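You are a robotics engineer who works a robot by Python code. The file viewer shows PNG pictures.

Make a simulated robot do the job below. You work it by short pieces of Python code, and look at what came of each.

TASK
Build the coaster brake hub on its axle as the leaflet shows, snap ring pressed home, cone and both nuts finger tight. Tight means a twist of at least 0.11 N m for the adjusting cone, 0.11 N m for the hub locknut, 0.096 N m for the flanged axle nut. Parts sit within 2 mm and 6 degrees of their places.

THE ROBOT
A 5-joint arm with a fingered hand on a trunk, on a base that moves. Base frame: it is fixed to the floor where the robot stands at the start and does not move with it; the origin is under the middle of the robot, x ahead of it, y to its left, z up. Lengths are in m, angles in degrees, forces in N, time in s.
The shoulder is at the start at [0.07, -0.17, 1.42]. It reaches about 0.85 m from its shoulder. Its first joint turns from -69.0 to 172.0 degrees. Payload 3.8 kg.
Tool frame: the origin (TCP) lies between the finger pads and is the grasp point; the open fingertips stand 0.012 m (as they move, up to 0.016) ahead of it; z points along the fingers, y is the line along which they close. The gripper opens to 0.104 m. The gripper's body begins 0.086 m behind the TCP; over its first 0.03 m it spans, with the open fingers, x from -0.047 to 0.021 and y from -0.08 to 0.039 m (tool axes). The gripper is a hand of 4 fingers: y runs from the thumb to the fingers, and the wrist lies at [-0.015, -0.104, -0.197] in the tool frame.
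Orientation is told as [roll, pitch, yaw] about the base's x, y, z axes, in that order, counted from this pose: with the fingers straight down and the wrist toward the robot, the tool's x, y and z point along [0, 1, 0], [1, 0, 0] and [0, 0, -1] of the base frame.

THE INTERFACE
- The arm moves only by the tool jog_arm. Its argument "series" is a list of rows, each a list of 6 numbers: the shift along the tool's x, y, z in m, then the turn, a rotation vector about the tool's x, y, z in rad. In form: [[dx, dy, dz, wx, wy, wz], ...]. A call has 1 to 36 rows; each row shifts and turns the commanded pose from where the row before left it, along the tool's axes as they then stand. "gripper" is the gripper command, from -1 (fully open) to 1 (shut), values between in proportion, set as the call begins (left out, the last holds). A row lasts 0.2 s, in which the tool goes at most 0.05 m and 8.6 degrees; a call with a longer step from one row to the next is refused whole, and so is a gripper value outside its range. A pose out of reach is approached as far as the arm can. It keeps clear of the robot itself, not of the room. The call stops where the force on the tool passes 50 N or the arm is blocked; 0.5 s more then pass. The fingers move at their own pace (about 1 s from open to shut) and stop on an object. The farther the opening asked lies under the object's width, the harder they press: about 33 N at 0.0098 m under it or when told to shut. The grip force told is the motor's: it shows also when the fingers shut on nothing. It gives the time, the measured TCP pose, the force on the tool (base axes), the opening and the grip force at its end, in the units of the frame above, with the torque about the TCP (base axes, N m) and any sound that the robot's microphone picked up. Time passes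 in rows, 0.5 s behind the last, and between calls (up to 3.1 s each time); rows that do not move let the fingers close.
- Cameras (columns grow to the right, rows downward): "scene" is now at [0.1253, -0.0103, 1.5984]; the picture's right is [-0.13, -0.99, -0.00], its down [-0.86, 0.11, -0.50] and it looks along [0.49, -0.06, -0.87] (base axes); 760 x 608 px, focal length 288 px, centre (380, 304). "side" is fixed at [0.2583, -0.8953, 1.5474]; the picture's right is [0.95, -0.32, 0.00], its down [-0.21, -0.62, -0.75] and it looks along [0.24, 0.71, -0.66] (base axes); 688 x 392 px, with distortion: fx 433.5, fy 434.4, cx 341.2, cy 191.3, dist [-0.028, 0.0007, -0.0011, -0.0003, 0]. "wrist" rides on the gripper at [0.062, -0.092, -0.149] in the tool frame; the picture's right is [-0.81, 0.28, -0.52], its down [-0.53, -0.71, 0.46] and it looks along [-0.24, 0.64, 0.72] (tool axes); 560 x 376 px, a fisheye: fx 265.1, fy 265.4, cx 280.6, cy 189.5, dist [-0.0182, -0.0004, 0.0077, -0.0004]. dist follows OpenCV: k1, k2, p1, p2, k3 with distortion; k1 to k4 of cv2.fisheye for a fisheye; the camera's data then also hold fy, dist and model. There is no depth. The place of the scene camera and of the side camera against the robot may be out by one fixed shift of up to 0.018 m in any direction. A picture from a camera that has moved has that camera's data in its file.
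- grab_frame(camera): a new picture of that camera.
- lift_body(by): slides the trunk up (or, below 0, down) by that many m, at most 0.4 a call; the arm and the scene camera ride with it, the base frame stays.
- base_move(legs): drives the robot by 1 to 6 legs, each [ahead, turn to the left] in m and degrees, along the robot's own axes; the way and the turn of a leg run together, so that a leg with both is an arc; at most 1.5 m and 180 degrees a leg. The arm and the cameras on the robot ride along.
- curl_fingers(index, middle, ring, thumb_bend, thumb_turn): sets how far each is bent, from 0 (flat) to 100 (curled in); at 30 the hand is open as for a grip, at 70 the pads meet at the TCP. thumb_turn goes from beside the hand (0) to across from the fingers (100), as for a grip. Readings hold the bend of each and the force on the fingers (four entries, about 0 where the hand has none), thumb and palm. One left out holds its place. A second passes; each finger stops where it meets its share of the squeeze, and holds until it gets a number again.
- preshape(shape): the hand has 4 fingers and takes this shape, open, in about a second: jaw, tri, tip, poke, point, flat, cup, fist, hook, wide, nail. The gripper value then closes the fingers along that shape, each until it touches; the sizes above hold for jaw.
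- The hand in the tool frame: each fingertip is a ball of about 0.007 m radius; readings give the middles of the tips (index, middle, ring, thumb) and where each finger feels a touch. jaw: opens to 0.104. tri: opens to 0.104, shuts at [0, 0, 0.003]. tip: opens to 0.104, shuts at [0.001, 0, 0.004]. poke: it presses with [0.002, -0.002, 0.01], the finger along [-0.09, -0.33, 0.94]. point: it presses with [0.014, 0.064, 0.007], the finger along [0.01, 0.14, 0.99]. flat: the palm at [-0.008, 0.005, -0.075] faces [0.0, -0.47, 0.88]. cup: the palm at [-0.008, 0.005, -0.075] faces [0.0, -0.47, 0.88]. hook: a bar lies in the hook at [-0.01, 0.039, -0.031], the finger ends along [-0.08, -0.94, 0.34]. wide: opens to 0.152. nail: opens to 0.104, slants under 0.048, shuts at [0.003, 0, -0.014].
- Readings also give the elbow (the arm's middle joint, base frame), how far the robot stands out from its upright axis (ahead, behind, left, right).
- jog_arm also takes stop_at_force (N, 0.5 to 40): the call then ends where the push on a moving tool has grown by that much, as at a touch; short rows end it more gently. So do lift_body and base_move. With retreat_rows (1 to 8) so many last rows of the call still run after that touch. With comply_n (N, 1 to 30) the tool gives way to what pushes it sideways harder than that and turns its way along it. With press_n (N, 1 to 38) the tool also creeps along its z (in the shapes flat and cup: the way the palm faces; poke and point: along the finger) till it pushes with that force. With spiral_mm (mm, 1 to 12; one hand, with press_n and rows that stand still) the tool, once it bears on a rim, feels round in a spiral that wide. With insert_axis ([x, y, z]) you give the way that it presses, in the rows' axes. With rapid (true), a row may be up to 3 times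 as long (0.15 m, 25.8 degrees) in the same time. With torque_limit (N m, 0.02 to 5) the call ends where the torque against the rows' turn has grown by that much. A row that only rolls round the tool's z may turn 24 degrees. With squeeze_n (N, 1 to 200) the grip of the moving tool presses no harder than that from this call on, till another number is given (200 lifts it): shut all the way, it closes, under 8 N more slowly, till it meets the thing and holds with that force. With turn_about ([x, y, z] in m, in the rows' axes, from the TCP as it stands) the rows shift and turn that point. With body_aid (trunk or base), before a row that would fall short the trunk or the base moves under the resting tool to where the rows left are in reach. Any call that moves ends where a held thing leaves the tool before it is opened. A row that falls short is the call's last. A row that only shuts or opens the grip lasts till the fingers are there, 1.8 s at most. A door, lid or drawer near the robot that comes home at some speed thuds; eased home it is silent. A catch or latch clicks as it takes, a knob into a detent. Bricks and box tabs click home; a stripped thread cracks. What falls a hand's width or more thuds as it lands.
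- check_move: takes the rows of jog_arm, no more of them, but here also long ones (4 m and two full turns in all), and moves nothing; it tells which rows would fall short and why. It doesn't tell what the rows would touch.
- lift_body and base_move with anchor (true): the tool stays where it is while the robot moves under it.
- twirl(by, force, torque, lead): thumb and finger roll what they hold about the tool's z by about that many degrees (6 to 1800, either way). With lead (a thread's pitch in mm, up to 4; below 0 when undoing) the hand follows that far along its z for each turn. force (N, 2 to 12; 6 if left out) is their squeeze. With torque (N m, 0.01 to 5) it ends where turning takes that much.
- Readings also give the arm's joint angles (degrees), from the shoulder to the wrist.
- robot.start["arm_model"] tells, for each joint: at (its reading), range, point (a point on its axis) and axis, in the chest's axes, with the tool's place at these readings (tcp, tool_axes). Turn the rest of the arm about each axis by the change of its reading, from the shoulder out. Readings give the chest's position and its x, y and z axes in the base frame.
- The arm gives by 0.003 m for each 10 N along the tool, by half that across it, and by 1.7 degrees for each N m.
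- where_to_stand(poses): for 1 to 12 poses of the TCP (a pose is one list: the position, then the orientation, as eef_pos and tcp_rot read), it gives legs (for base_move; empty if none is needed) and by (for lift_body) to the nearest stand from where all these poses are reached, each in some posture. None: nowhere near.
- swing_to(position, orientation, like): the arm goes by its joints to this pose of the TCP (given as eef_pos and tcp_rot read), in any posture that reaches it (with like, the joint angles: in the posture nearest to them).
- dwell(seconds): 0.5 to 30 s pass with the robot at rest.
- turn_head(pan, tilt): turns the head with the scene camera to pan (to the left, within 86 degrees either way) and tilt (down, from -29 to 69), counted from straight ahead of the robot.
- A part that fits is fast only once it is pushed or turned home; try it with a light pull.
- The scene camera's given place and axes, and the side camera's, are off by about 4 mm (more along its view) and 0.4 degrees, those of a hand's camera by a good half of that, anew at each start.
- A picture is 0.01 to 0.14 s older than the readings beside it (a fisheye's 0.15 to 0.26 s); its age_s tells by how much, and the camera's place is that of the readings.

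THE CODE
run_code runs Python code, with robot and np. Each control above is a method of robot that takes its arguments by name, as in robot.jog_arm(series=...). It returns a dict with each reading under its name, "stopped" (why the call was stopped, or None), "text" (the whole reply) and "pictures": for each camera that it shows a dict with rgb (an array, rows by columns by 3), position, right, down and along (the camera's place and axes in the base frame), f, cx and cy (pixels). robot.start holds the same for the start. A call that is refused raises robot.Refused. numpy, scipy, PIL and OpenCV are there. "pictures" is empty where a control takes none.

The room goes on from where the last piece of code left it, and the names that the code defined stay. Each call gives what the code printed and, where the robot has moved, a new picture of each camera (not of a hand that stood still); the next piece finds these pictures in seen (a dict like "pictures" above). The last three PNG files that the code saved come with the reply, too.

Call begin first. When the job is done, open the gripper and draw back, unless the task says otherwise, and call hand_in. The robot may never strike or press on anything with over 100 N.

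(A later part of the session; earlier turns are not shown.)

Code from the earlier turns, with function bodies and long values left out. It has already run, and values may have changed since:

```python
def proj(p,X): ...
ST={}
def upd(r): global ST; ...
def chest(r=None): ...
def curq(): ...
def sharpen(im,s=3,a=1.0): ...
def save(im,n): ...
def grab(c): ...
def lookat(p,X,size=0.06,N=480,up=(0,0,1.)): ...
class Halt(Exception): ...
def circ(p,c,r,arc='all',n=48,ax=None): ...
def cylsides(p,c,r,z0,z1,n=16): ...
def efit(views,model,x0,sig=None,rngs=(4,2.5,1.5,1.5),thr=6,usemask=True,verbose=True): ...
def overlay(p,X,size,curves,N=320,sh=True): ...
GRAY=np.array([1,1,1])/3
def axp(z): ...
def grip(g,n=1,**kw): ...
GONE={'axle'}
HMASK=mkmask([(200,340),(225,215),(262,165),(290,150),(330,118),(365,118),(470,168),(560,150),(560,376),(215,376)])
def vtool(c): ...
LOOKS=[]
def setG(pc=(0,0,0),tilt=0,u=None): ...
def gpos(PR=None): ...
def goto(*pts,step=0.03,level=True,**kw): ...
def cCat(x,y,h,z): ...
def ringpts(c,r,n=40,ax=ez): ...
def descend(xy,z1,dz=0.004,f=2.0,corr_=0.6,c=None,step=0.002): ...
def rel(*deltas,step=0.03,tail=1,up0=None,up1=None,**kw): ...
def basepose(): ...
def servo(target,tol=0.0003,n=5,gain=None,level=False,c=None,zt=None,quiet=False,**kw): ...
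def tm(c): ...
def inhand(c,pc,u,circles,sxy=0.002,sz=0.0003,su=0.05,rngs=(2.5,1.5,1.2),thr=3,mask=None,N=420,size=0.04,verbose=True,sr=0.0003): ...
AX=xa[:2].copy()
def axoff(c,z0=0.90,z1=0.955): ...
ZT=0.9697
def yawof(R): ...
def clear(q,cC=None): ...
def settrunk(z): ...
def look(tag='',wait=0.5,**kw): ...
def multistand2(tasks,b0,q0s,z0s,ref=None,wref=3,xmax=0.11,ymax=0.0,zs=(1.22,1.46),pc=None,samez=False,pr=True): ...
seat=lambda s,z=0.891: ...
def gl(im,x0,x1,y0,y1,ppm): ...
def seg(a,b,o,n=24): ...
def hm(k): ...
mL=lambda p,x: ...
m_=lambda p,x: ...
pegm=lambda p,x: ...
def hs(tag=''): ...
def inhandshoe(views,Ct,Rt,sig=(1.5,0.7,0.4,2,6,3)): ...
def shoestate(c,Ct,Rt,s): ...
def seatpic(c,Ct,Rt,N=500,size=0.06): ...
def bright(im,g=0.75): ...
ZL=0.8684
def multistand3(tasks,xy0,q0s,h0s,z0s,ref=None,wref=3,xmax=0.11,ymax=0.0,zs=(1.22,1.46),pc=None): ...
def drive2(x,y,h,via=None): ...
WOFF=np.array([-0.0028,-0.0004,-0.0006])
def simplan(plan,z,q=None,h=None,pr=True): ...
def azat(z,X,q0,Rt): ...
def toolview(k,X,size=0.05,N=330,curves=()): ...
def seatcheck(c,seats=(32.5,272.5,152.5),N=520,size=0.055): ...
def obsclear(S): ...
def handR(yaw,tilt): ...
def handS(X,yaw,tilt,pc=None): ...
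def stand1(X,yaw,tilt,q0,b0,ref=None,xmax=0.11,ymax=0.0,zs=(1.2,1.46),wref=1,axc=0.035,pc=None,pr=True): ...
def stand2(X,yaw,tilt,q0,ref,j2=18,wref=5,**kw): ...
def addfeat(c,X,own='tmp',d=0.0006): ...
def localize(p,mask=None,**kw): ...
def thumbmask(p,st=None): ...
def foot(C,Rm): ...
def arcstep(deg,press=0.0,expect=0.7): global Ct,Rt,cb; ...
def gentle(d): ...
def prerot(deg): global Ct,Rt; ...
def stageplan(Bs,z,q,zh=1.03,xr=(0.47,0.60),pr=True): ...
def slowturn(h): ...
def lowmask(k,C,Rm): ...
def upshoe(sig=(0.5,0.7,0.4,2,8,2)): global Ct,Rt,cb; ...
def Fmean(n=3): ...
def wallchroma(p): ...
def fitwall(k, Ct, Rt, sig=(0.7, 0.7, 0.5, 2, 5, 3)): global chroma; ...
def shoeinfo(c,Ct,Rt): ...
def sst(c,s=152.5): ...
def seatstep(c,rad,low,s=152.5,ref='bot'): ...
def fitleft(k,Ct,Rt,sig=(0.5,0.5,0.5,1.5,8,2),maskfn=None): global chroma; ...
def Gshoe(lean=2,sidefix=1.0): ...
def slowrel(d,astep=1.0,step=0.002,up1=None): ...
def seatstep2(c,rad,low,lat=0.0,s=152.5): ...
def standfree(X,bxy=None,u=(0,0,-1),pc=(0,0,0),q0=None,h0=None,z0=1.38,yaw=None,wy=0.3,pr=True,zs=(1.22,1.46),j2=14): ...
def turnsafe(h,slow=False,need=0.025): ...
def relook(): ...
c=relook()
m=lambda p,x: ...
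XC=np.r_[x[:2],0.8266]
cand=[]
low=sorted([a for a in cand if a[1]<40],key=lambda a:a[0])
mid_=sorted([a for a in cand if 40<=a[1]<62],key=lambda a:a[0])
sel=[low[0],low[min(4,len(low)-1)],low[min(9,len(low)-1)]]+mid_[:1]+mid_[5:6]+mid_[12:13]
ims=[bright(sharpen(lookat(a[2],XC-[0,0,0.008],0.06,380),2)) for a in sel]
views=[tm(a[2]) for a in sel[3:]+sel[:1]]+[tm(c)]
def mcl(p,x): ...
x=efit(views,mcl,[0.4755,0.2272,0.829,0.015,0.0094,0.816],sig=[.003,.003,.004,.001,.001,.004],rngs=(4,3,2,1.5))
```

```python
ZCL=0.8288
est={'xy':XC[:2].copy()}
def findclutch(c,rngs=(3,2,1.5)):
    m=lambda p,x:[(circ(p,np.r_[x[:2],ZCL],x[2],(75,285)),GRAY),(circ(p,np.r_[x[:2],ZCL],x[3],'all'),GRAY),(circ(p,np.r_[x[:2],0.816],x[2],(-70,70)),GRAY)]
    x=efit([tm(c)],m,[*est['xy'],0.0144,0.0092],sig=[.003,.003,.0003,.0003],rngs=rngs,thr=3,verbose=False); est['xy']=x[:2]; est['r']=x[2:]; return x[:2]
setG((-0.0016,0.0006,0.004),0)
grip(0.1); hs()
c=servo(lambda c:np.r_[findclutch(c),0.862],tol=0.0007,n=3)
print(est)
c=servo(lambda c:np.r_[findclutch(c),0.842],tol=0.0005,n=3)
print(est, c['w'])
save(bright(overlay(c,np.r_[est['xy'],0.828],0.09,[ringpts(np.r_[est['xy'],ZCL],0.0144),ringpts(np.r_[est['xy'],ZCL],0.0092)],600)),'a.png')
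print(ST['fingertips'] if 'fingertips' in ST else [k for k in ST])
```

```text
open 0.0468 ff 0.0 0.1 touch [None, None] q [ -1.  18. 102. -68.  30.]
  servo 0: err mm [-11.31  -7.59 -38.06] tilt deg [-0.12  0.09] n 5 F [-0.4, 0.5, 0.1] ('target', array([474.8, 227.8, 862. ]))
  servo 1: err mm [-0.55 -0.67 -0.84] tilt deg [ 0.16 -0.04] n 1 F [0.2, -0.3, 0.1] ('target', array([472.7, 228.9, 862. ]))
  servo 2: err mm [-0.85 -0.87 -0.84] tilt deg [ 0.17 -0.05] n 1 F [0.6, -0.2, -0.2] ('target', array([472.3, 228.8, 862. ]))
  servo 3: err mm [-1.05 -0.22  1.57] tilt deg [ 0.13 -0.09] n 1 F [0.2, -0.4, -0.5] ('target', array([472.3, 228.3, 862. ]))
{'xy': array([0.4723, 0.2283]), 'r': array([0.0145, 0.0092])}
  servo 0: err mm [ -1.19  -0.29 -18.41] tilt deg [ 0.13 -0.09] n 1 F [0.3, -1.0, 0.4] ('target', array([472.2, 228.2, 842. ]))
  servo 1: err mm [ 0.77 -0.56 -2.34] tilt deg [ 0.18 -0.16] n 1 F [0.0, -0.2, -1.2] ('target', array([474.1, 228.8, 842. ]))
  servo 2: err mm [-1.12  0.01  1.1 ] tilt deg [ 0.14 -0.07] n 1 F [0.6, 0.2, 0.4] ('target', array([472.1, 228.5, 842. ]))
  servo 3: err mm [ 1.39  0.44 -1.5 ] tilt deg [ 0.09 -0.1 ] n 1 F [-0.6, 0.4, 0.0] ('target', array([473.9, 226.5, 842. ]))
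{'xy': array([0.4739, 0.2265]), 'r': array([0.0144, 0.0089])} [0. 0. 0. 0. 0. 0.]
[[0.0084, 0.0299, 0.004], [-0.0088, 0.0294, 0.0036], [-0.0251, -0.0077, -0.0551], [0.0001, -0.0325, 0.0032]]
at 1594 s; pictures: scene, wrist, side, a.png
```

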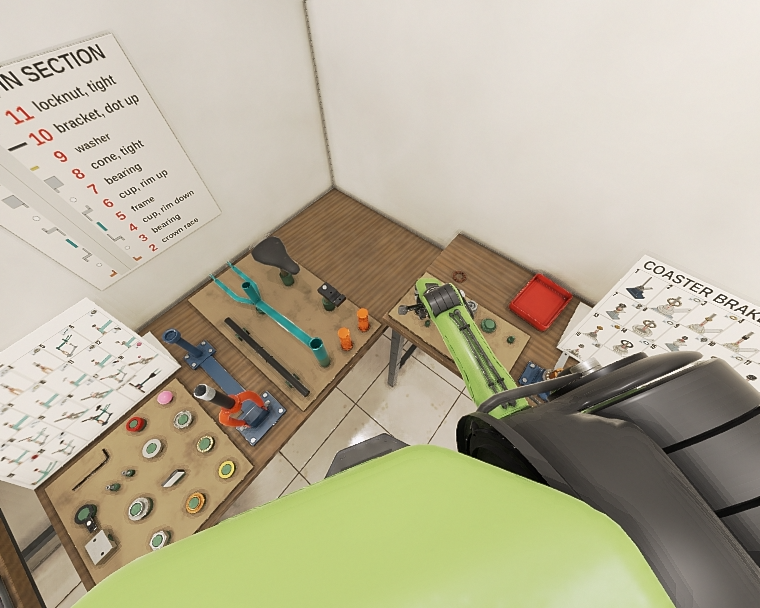

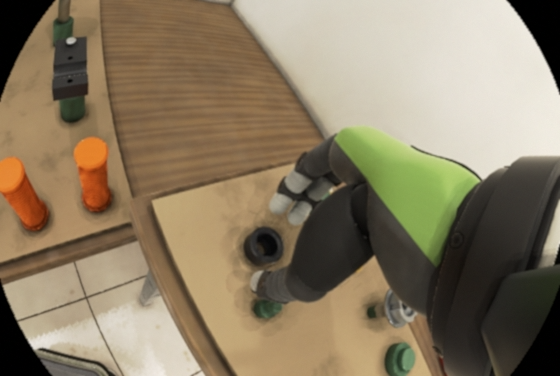

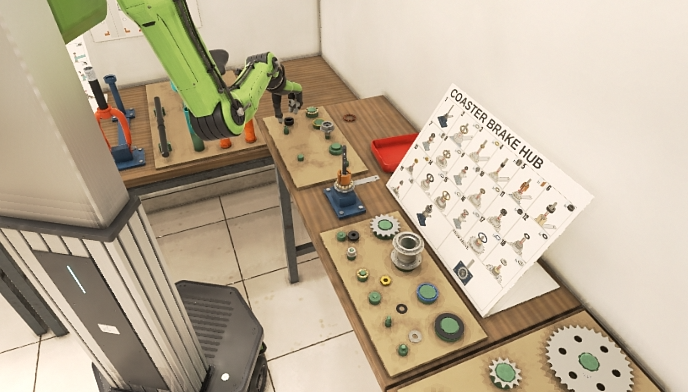

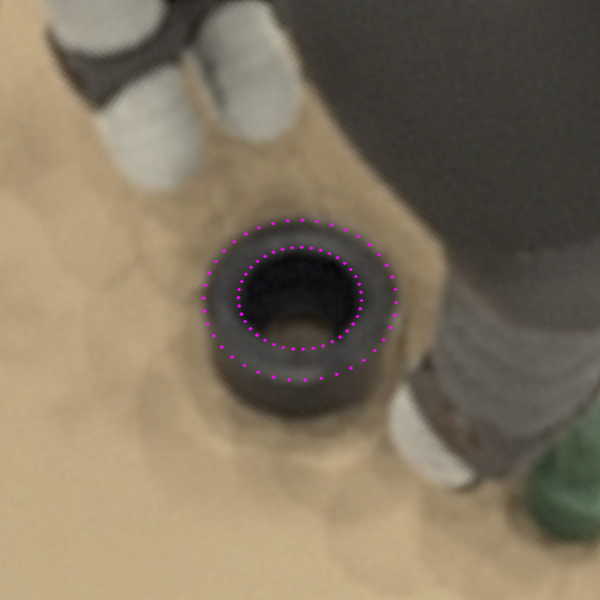

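```python
p=gpos(vtool(c))[0]; xy=np.array([0.4733,0.2272])
rel(np.r_[(est['xy']-p[:2])*0.6,0.8250-p[2]+0.0005],step=0.004,stop_at_force=3)
c=look(verbose=False); p=gpos(vtool(c))[0]; findclutch(c); print(p,est)
def cl_inhand(c,pc,sz=0.002,**kw):
    """top rim centre of the clutch in the tool frame"""
    return inhand(c,pc,(0,0,-1),[(0.0144,0,(75,285),GRAY),(0.0091,0,'all',GRAY),(0.0144,-0.0128,(-70,70),GRAY)],sz=sz,sr=0.00015,su=0.03,**kw)
Pv,Rv=vtool(c); pc0=Rv.T@(np.r_[est['xy'],ZCL]-Pv); print(pc0)
pc1,u1,im=cl_inhand(c,pc0); save(bright(im),'a.png')
```

```text
[0.4741 0.2277 0.824 ] {'xy': array([0.4735, 0.2277]), 'r': array([0.014 , 0.0089])}
[-0.0012  0.0002 -0.0008]
  fit [ 1.01  1.6  -2.45  0.02  0.13  0.05 -0.07 -0.14] sd [0.35 0.52 0.83 0.11 0.14 0.11 0.07 0.12] n 80/94 med 0.17px
  pc [-2.21  1.82  1.66] u [-0.002  0.013 -1.   ]
at 1596 s; pictures: scene, wrist, side, a.png
```

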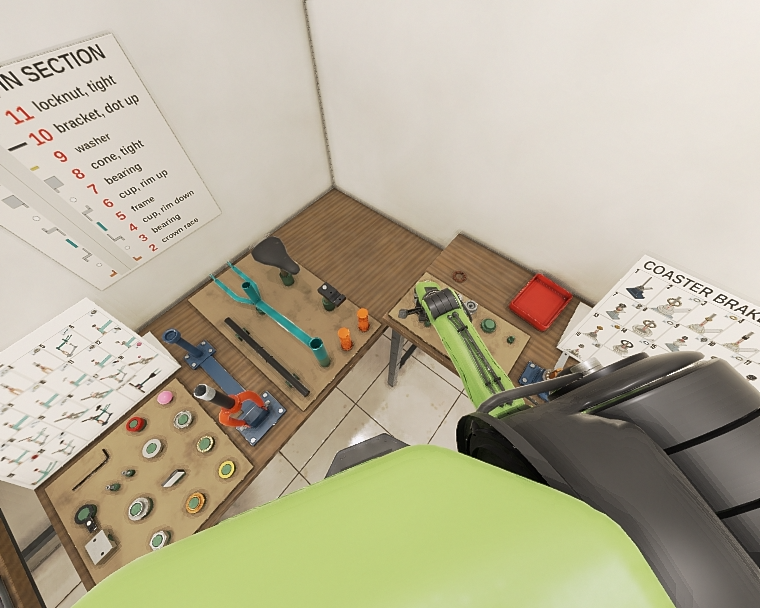

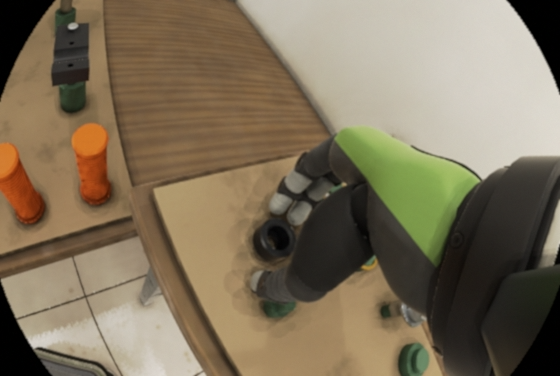

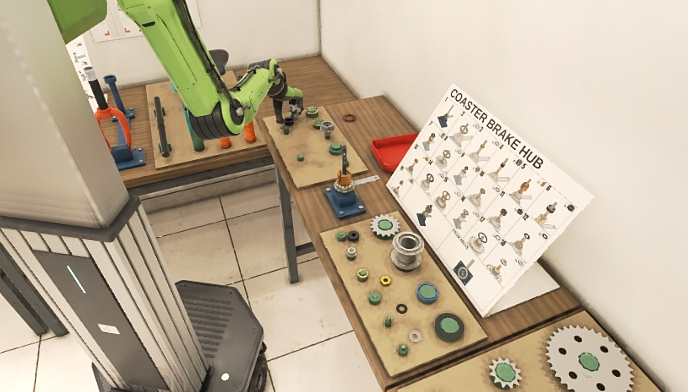

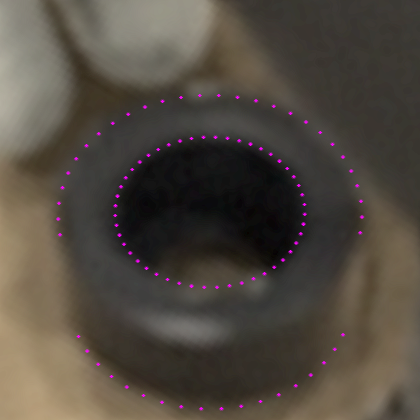

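```python
rel([0,0,-0.0015])
grip(0.35,1); hs()
grip(0.6,3,squeeze_n=12); hs(); print(ST['finger forces'],ST['touch'],ST['fingertips'])
ca=look(verbose=False); pa,ua,im1=cl_inhand(ca,(-0.0016,0.0006,-0.001))
rel([0,0,0.004],step=0.002); rel([0,0,0.02]); hs(); print(ST['finger forces'],ST['touch'])
cb=look(verbose=False); pb,ub,im2=cl_inhand(cb,pa)
save(bright(np.hstack([im1,im2])),'a.png')
```

```text
open 0.0325 ff 0.0 0.0 touch [None, None] q [ -2.  15.  89. -52.  25.]
 open 0.0232 ff 4.4 8.2 touch [[6.6, 13.3, 4.5], [-0.2, -15.3, 3.1]] q [ -2.  15.  89. -52.  25.]
[4.4, 4.1, 0.0, 0.0, 8.2, 0.0] [[0.0066, 0.0133, 0.0045], [-0.0062, 0.0141, 0.0044], None, [-0.0002, -0.0153, 0.0031]] [[0.0096, 0.0174, 0.0039], [-0.0082, 0.0183, 0.0034], [-0.025, -0.0066, -0.0638], [0.0001, -0.0204, 0.0024]]
  fit [ 0.97  0.47 -3.23  0.18  0.13 -0.14 -0.1  -0.03] sd [0.43 0.62 1.04 0.18 0.24 0.13 0.11 0.13] n 32/94 med 0.22px
  pc [-2.57  1.07  2.23] u [-0.018  0.013 -1.   ]
 open 0.0231 ff 4.7 8.1 touch [[7.9, 12.9, 3.9], [0.2, -15.3, 3.0]] q [ -3.  16.  94. -57.  27.]
[4.7, 3.0, 0.0, 0.1, 8.1, 0.0] [[0.0079, 0.0129, 0.0039], [-0.0072, 0.0132, 0.0041], None, [0.0002, -0.0153, 0.003]]
  fit [ 0.75 -2.27  0.59  0.14 -0.13  0.07 -0.09  0.06] sd [0.37 0.55 0.91 0.14 0.19 0.14 0.08 0.13] n 43/94 med 0.13px
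  pc [-3.32 -1.2   1.64] u [-0.014 -0.013 -1.   ]
at 1602 s; pictures: scene, wrist, side, a.png
```

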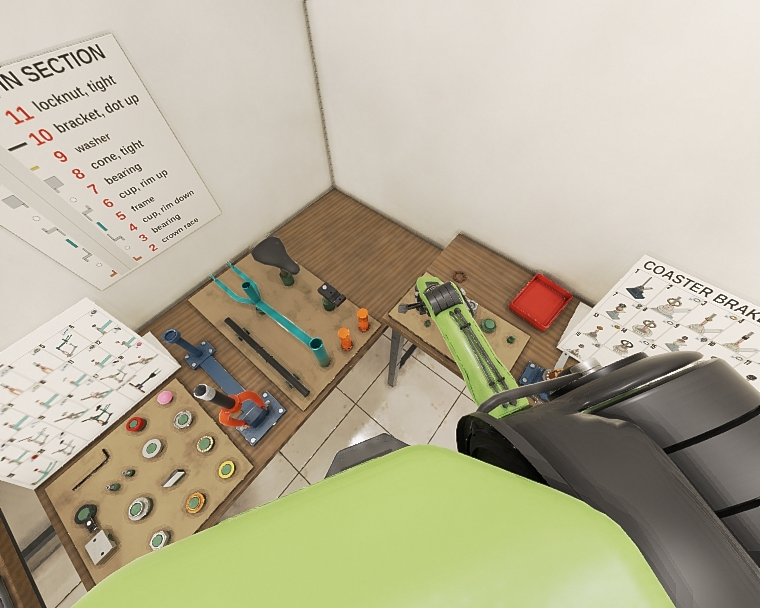

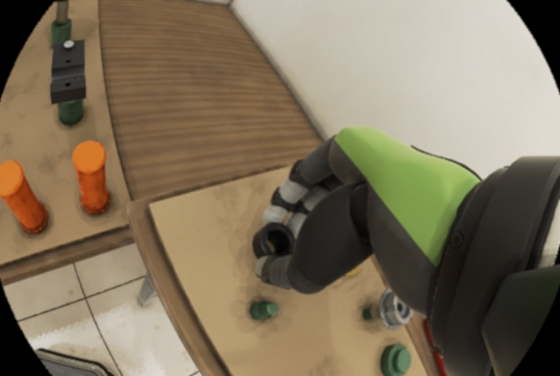

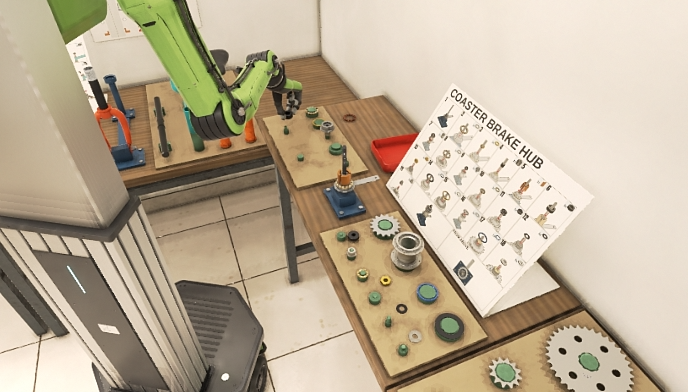

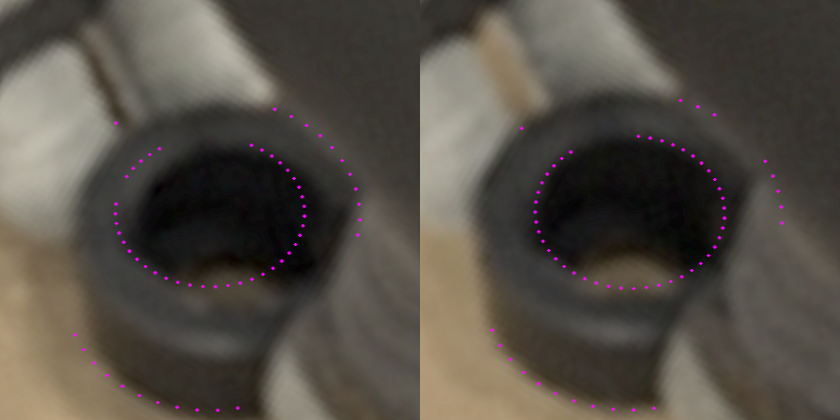

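```python
def tcentre(n=6,idx=(0,1,3),rt=(0.0067,0.0067,0.0067,0.0077)):
    T=[];Fp=[]
    for i in range(n):
        r=upd(robot.dwell(seconds=0.5)); t=r.get('touch') or [None]*4
        T.append([t[j] if t[j] is not None else [np.nan]*3 for j in idx]); Fp.append([r['fingertips'][j] for j in idx])
    T=np.nanmean(np.array(T,float),0); Fp=np.mean(Fp,0); out=[]
    for A in (T,Fp):
        if len(idx)==3 and np.isfinite(A).all():
            s=np.linalg.solve(np.c_[2*A[:,:2],np.ones(3)],(A[:,:2]**2).sum(1)); out.append(np.r_[s[:2],A[:,2].mean(),np.sqrt(s[2]+s[:2]@s[:2])])
        else: out.append(np.r_[np.nanmean(A,0),np.linalg.norm(A[0,:2]-A[-1,:2])/2])
    print('  touch centre (visual frame), r',np.round((out[0]+[-0.0023,-0.00185,0.0011,0])*1000,2),'tips',np.round((out[1]+[-0.0023,-0.00185,0.0011,0])*1000,2),'ff',ST['finger forces'])
    return out[0][:3]+[-0.0023,-0.00185,0.0011]
GONE.add('clutch')
settrunk(1.47); goto((0.47,0.21,1.04)); tc_=tcentre()
turnsafe(17.5,slow=True); hs()
c=relook(); tc_=tcentre()
pb,ub,im2=cl_inhand(c,(-0.0027,-0.0021,0.0002),sz=0.0005)
print(gpos(vtool(c)))
save(bright(im2),'a.png')
```

```text
touch centre (visual frame), r [-2.33 -1.46  4.79 14.94] tips [-3.11 -1.89  4.93 20.27] ff [4.9, 3.8, 0.0, 0.0, 8.1, 0.0]
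turn clear 0.083
 open 0.0234 ff 4.9 8.1 touch [[5.8, 13.5, 3.4], [0.3, -15.3, 2.4]] q [ -3.  21. 119. -84.  37.]
 loc n=102+0 med=0.37 w=[-0.1  0.   0.8  0.1 -0.9  0.4] sdTCP=[0.2  0.19 0.15]
  touch centre (visual frame), r [-3.42 -1.91  4.96 14.83] tips [-2.33 -1.84  4.73 20.26] ff [4.6, 3.9, 0.0, 0.1, 7.4, 0.0]
  fit [ 0.19  0.06 -0.25 -0.16 -0.05  0.02 -0.05 -0.14] sd [0.2  0.29 0.45 0.15 0.19 0.13 0.07 0.11] n 38/94 med 0.13px
  pc [-2.89 -2.04  0.45] u [ 0.016 -0.005 -1.   ]
(array([ 0.5171, -0.2022,  1.041 ]), array([-0.0088, -0.0086,  0.9999]))
at 1620 s; pictures: scene, wrist, side, a.png
```

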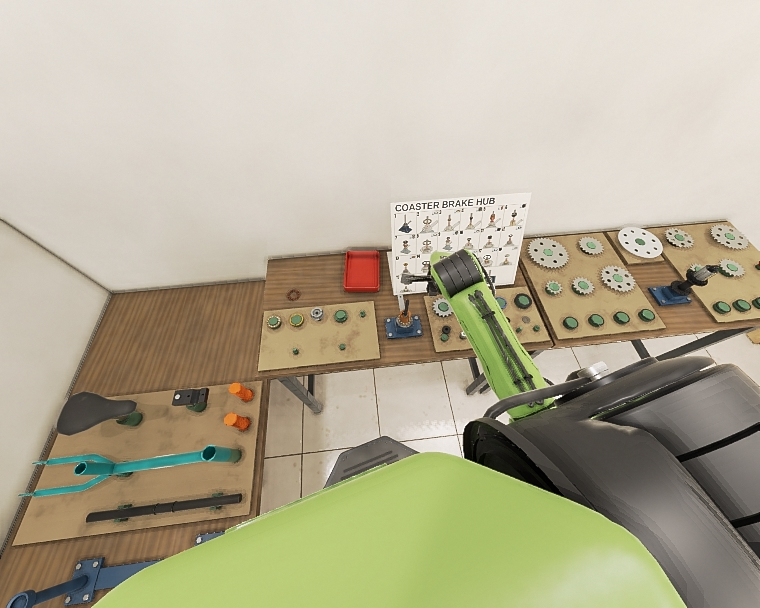

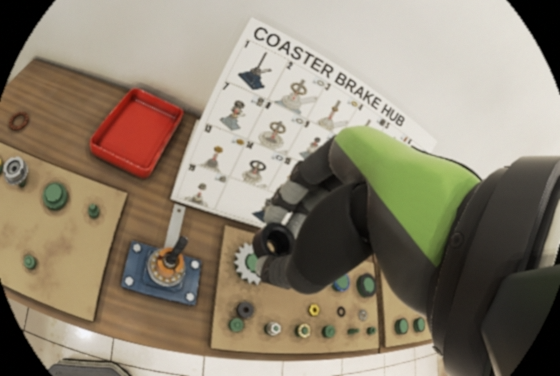

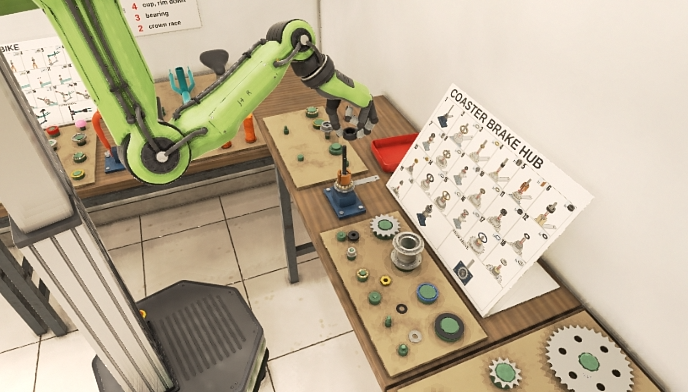

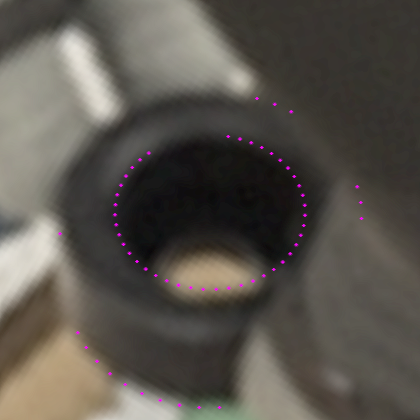

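```python
setG((-0.0028,-0.0019,0.0195),0)
goto(axp(1.025)-WOFF); settrunk(1.43)
c=servo(axp(ZT+0.002),tol=0.0003,n=6,level=True,zt=0.0008)
print(axoff(c))
save(bright(overlay(c,axp(ZT+0.005),0.06,[ringpts(axp(ZT),0.00475,24)],600)),'a.png')
```

```text
servo 0: err mm [ -2.17  -0.67 -14.1 ] tilt deg [-0.35 -0.29] n 45 F [-0.1, -0.5, 0.2] 
  servo 1: err mm [-0.42  0.06 -0.39] tilt deg [0.22 0.07] n 49 F [0.8, 0.3, -1.0] 
  servo 2: err mm [ 0.16  0.62 -0.34] tilt deg [ 0.25 -0.  ] n 54 F [-0.4, 0.4, -0.4] 
  servo 3: err mm [ 0.08 -0.2  -0.11] tilt deg [0.3  0.01] n 50 F [0.1, -0.1, -0.2] 
[-0.12  4.55]
at 1627 s; pictures: scene, wrist, side, a.png
```

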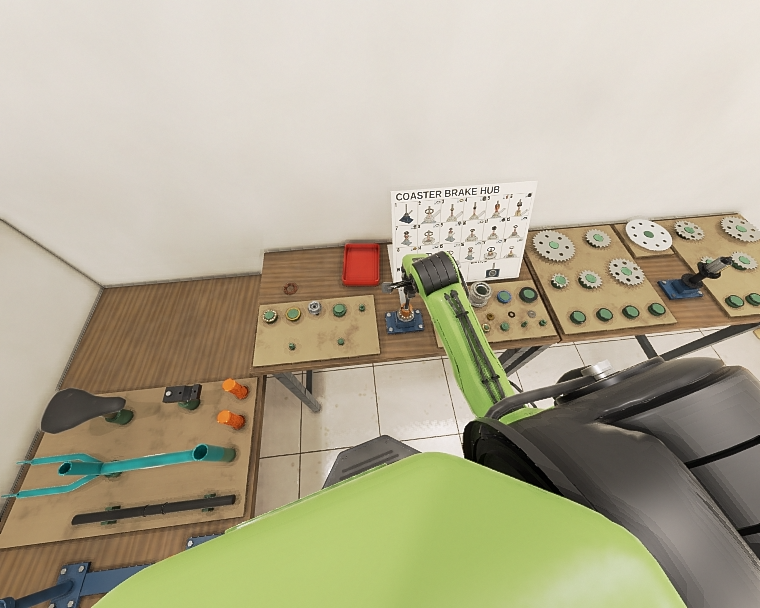

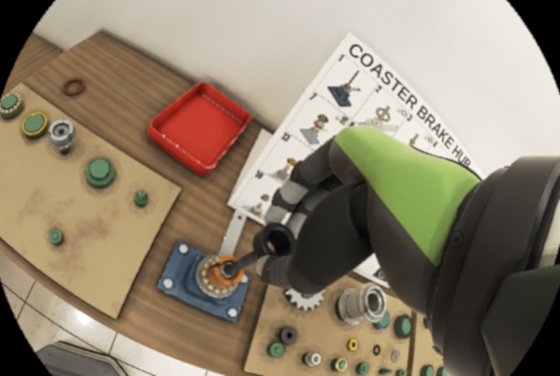

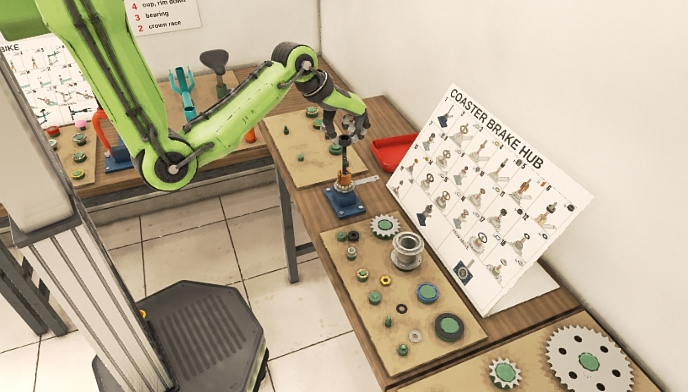

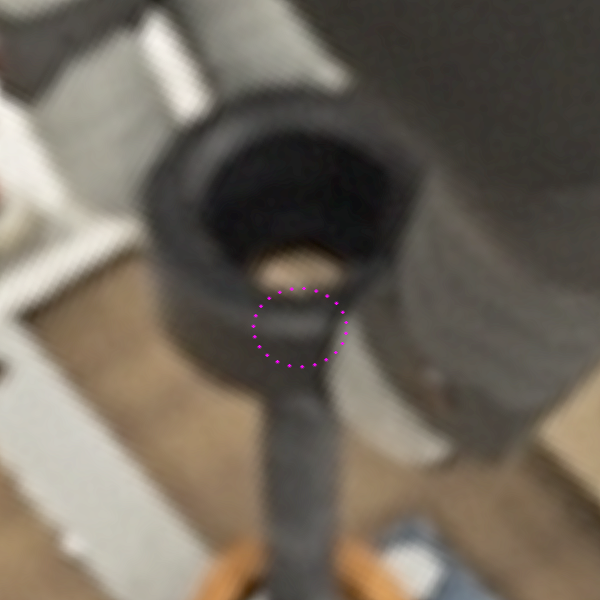

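```python
c=descend(AX,ZT-0.012,dz=0.003,f=2.0,c=c)
save(bright(overlay(c,axp(ZT),0.06,[ringpts(axp(ZT),0.00475,24)],500)),'a.png')
```

```text
z 969.4 xy err [ 0.16 -0.17] F [0.9, 0.2, -1.0] ff [5.5, 4.9, 0.0, 0.0, 9.2, 0.0] open 0.0234
  z 966.7 xy err [-0.32 -0.67] F [-0.4, -0.9, -1.1] ff [5.5, 5.0, 0.0, 0.1, 9.2, 0.0] open 0.0234
  z 963.4 xy err [0.55 0.08] F [0.4, -0.2, 0.4] ff [5.7, 5.0, 0.1, 0.1, 9.2, 0.0] open 0.0234
  z 960.9 xy err [0.35 0.15] F [-0.3, 0.3, -0.6] ff [5.5, 4.9, 0.0, 0.0, 9.1, 0.1] open 0.0234
  z 957.8 xy err [0.08 0.22] F [0.2, 0.6, -0.8] ff [5.7, 4.8, 0.0, 0.0, 9.2, 0.0] open 0.0234
at 1633 s; pictures: scene, wrist, side, a.png
```

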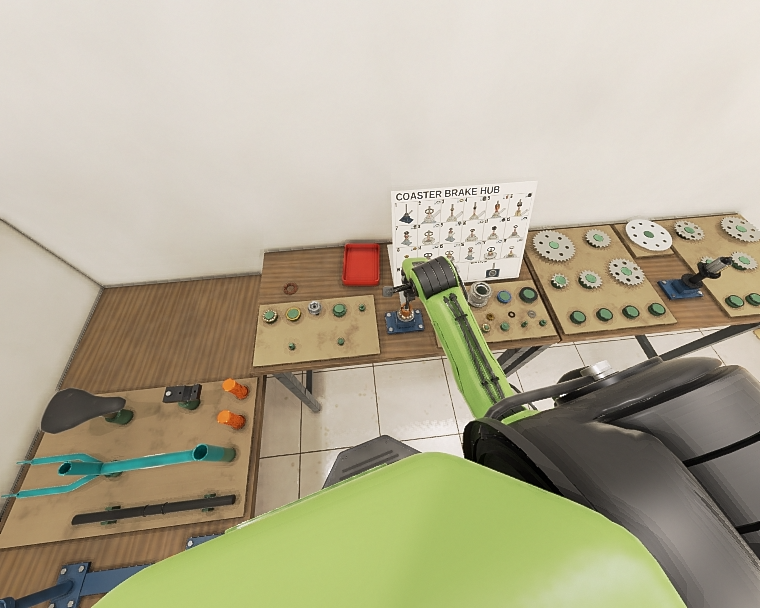

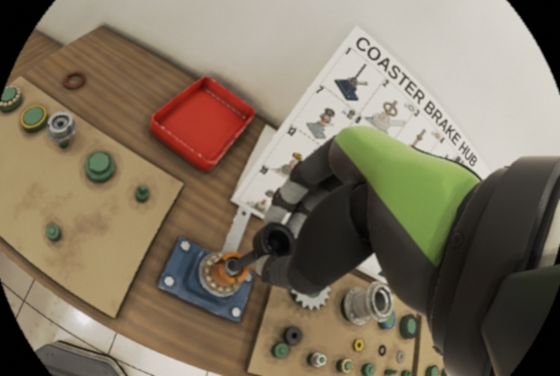

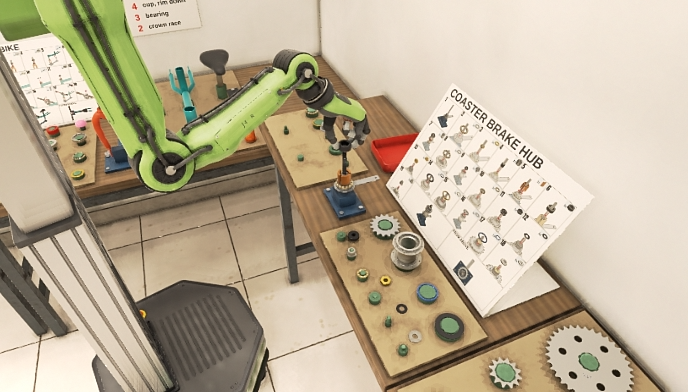

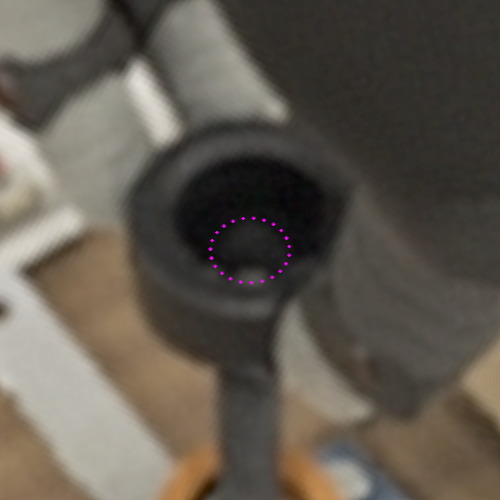

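```python
c=descend(AX,0.899,dz=0.010,f=3.0,c=c,step=0.004)
print(Fmean(3))
sd=grab('side')
save(np.hstack([bright(overlay(c,axp(0.895),0.07,[],500)),bright(sharpen(lookat(sd,axp(0.9),0.09,500),2))]),'a.png')
```

```text
z 947.0 xy err [0.28 0.14] F [0.7, -0.3, -0.2] ff [5.5, 4.8, 0.0, 0.1, 8.9, 0.0] open 0.0235
  z 937.9 xy err [-0.25  0.12] F [0.1, 0.0, -0.5] ff [4.1, 3.8, 0.0, 0.1, 6.9, 0.0] open 0.0224
  z 927.4 xy err [0.44 0.09] F [0.2, 0.4, -0.9] ff [3.7, 3.2, 0.0, 0.0, 5.2, 0.1] open 0.0238
  z 918.5 xy err [0.28 0.31] F [0.7, -0.6, -0.3] ff [5.5, 5.2, 0.0, 0.0, 9.0, 0.1] open 0.0232
  z 907.9 xy err [-0.22 -0.11] F [-0.3, 0.5, -0.9] ff [5.5, 5.3, 0.0, 0.1, 9.2, 0.0] open 0.0239
  z 899.2 xy err [0.02 0.3 ] F [-0.3, 0.5, -0.2] ff [5.4, 5.2, 0.0, 0.0, 9.1, 0.0] open 0.0239
[ 0.11    0.5933 -0.74  ]
at 1645 s; pictures: scene, wrist, side, a.png
```

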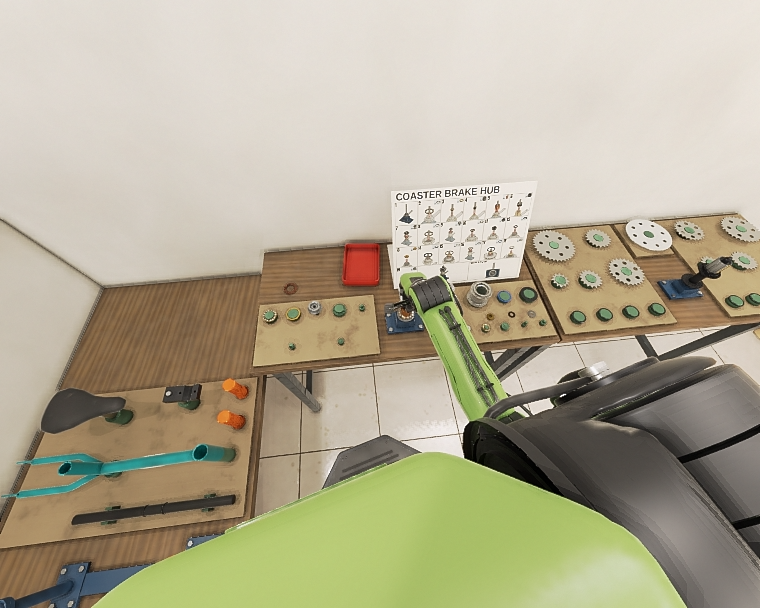

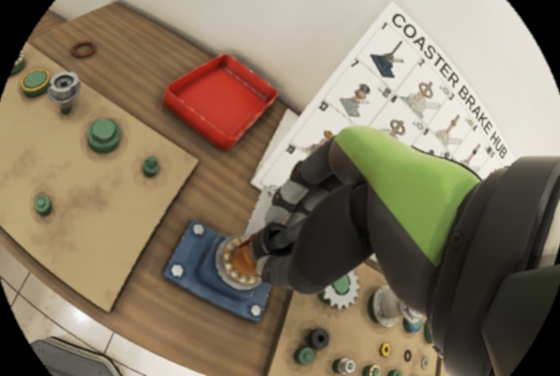

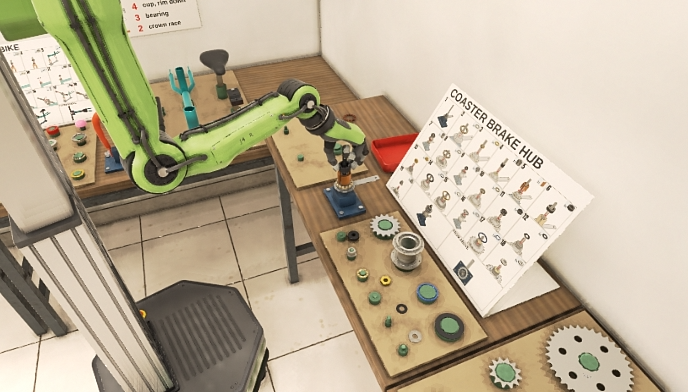

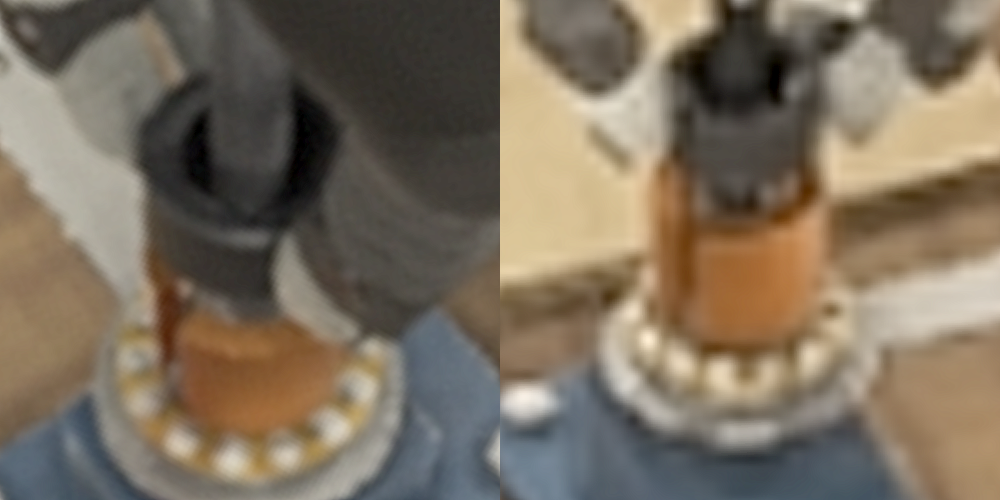

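```python
def touchdown(zmin,dz=0.001,dF=0.55,n=3,xy=None,c=None,F0=None,gain=0.5,maxn=20):
    xy=AX if xy is None else np.array(xy); c=c or look(verbose=False); F0=Fmean(5) if F0 is None else F0; print('F0',np.round(F0,2))
    for i in range(maxn):
        p,up=gpos(vtool(c))
        if p[2]<zmin+0.0003: break
        e=(xy-p[:2])*gain; rel((e[0],e[1],-dz),step=0.001); F=Fmean(n); c=look(wait=0,verbose=False); p,up=gpos(vtool(c))
        print(f'  z {p[2]*1000:.2f} xy err',np.round((xy-p[:2])*1000,2),'dF',np.round(F-F0,2),'ff',ST['finger forces'],ST['opening'])
        if F[2]-F0[2]>dF: break
    return c
c=touchdown(0.887,c=c)
sd=grab('side')
save(np.hstack([bright(overlay(c,axp(0.895),0.07,[],500)),bright(sharpen(lookat(sd,axp(0.9),0.09,500),2))]),'a.png')
```

```text
F0 [-0.37  0.51 -0.54]
  z 898.57 xy err [-0.1   0.08] dF [ 0.4  -0.5  -0.13] ff [2.3, 2.1, 0.0, 0.0, 3.4, 0.0] 0.0234
  z 897.20 xy err [-0.24  0.13] dF [ 0.26 -0.45  0.  ] ff [3.3, 3.1, 0.0, 0.0, 5.4, 0.0] 0.0234
  z 895.76 xy err [ 0.15 -0.32] dF [ 0.4  -0.67 -0.31] ff [3.1, 3.3, 0.0, 0.1, 5.4, 0.0] 0.0233
  z 895.14 xy err [ 0.12 -0.04] dF [ 0.4  -0.51 -0.09] ff [3.0, 3.3, 0.0, 0.1, 5.5, 0.0] 0.0233
  z 893.63 xy err [-0.03  0.08] dF [ 0.25 -0.36 -0.07] ff [3.0, 3.3, 0.0, 0.0, 5.6, 0.0] 0.0233
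  z 892.92 xy err [-0.14  0.22] dF [ 0.2  -0.01  0.2 ] ff [3.2, 3.2, 0.0, 0.1, 5.5, 0.0] 0.0233
  z 891.56 xy err [-0.32  0.41] dF [ 0.05 -0.1  -0.12] ff [3.1, 3.2, 0.1, 0.0, 5.6, 0.0] 0.0233
  z 890.96 xy err [-0.5  -0.17] dF [ 0.08 -0.65  0.18] ff [3.4, 3.4, 0.0, 0.1, 6.2, 0.0] 0.0225
  z 890.46 xy err [ 0.25 -0.19] dF [ 0.47 -0.22  2.27] ff [4.5, 3.9, 0.0, 0.0, 6.6, 0.1] 0.0226
at 1669 s; pictures: scene, wrist, side, a.png
```

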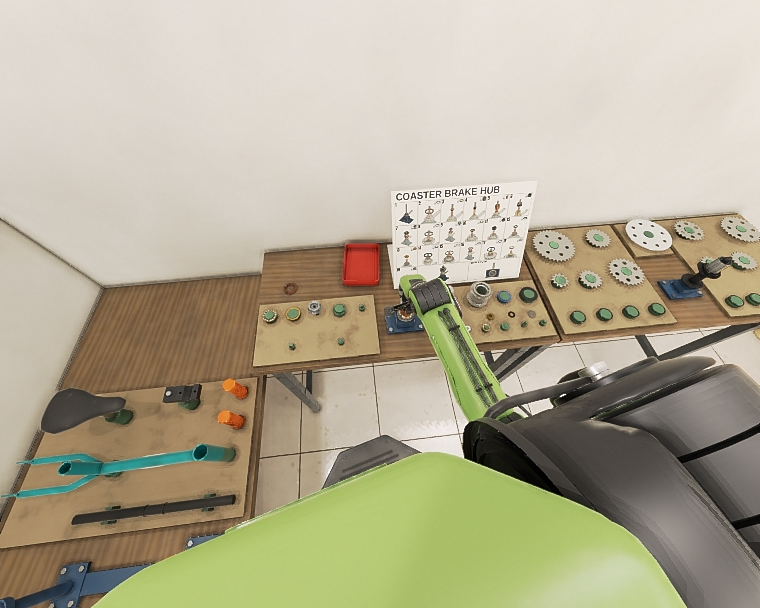

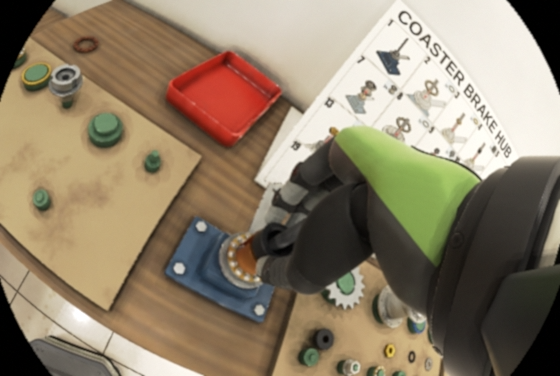

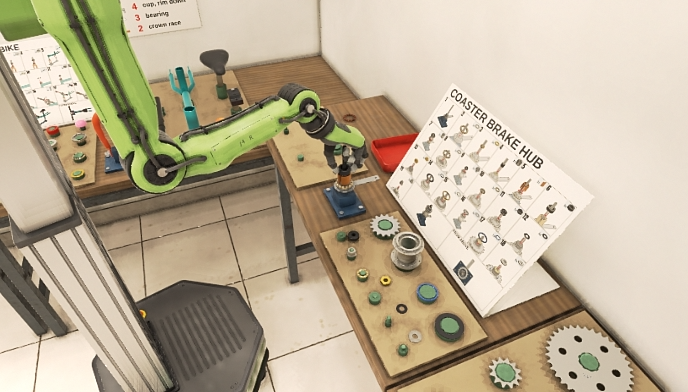

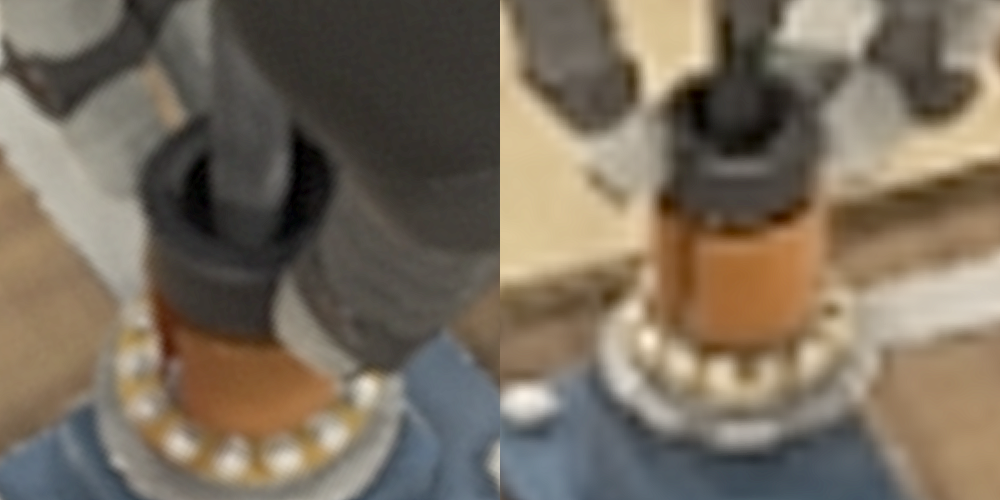

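```python
grip(0.35,1); grip(0.15,1); hs()
rel([0,0,0.01],step=0.005); rel([0,0,0.09],step=0.02)
rel([0.035,0,0.0])
c=look()
def stackpic(c,z,curves=(),size=0.09,N=500):
    sd=grab('side'); return np.hstack([bright(sharpen(lookat(c,axp(z),size,N),2)),bright(overlay(c,axp(z),size,list(curves),N)),bright(sharpen(lookat(sd,axp(z),size*1.3,N),2))])
save(stackpic(c,0.893,[ringpts(axp(0.9102),0.0144),ringpts(axp(0.8936),0.01555),ringpts(axp(ZL),0.01555)],0.07,440),'a.png')
```

```text
open 0.0426 ff 0.1 0.0 touch [None, None] q [ -2.  11. 100. -63.  17.]
 loc n=38+0 med=0.79 w=[ 1.7  0.7 -0.8  2.7  0.   1.3] sdTCP=[0.27 0.2  0.19]
at 1674 s; pictures: scene, wrist, side, a.png
```

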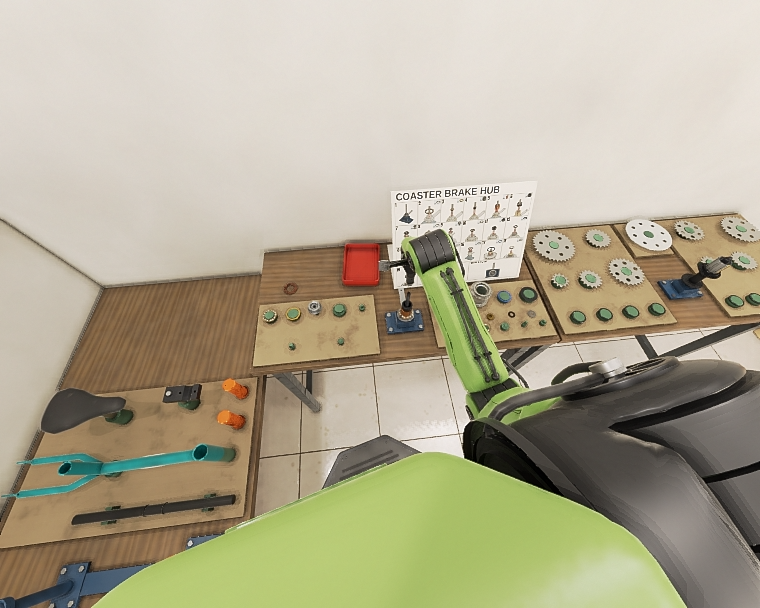

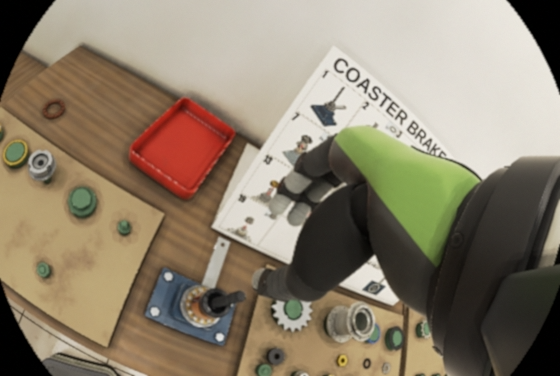

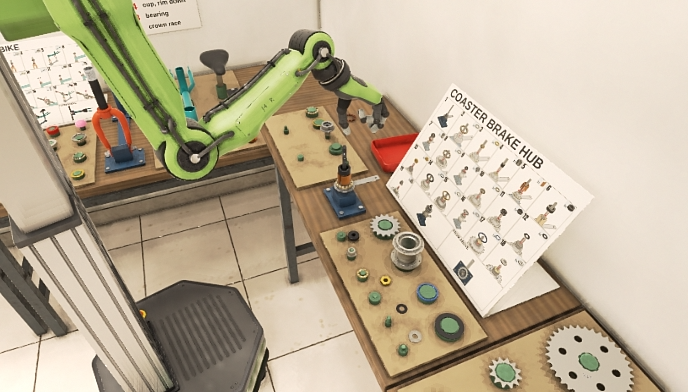

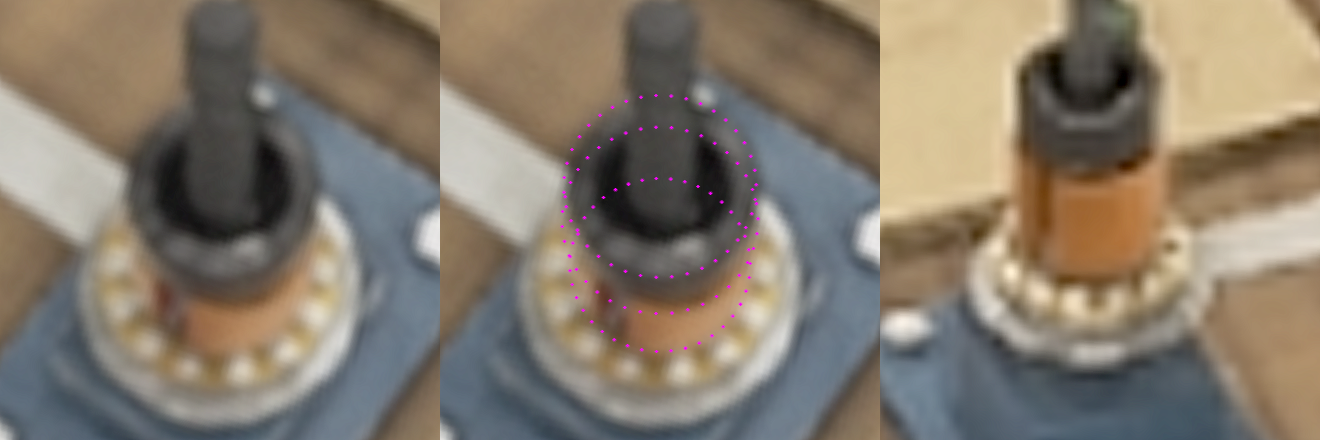

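```python
def candviews(X,margin=30):
    cand=[]
    for k in LOOKS:
        if 'position' not in k: continue
        d=X-k['position']; L=np.linalg.norm(d); el=np.degrees(np.arcsin(-d[2]/L))
        if d@k['along']<=0: continue
        uv=proj(k,X[None])[0]
        if margin<uv[0]<560-margin and margin<uv[1]<376-margin and HMASK[int(uv[1]),int(uv[0])]>0: cand.append((round(L,3),round(el),round(np.degrees(np.arctan2(-d[1],-d[0]))),k))
    return cand
XS=np.array([0.5796,-0.3802,0.856])
cand=candviews(XS,22)
sel=[]
for lo,hi in ((0,15),(15,30),(30,42),(42,55),(55,70),(70,90)):
    a=sorted([k for k in cand if lo<=k[1]<hi],key=lambda k:k[0])
    if a: sel.append(a[0]); print(a[0][:3],len(a))
ims=[bright(sharpen(lookat(a[3],XS,0.11,420),2)) for a in sel]+[bright(sharpen(lookat(grab('side'),XS,0.12,420),2))]
while len(ims)<6: ims.append(ims[0]*0)
save(np.vstack([np.hstack(ims[:3]),np.hstack(ims[3:6])]),'a.png')
```

```text
(np.float64(0.485), 16, 102) 16
(np.float64(0.367), 33, 92) 4
at 1674 s; pictures: a.png
```

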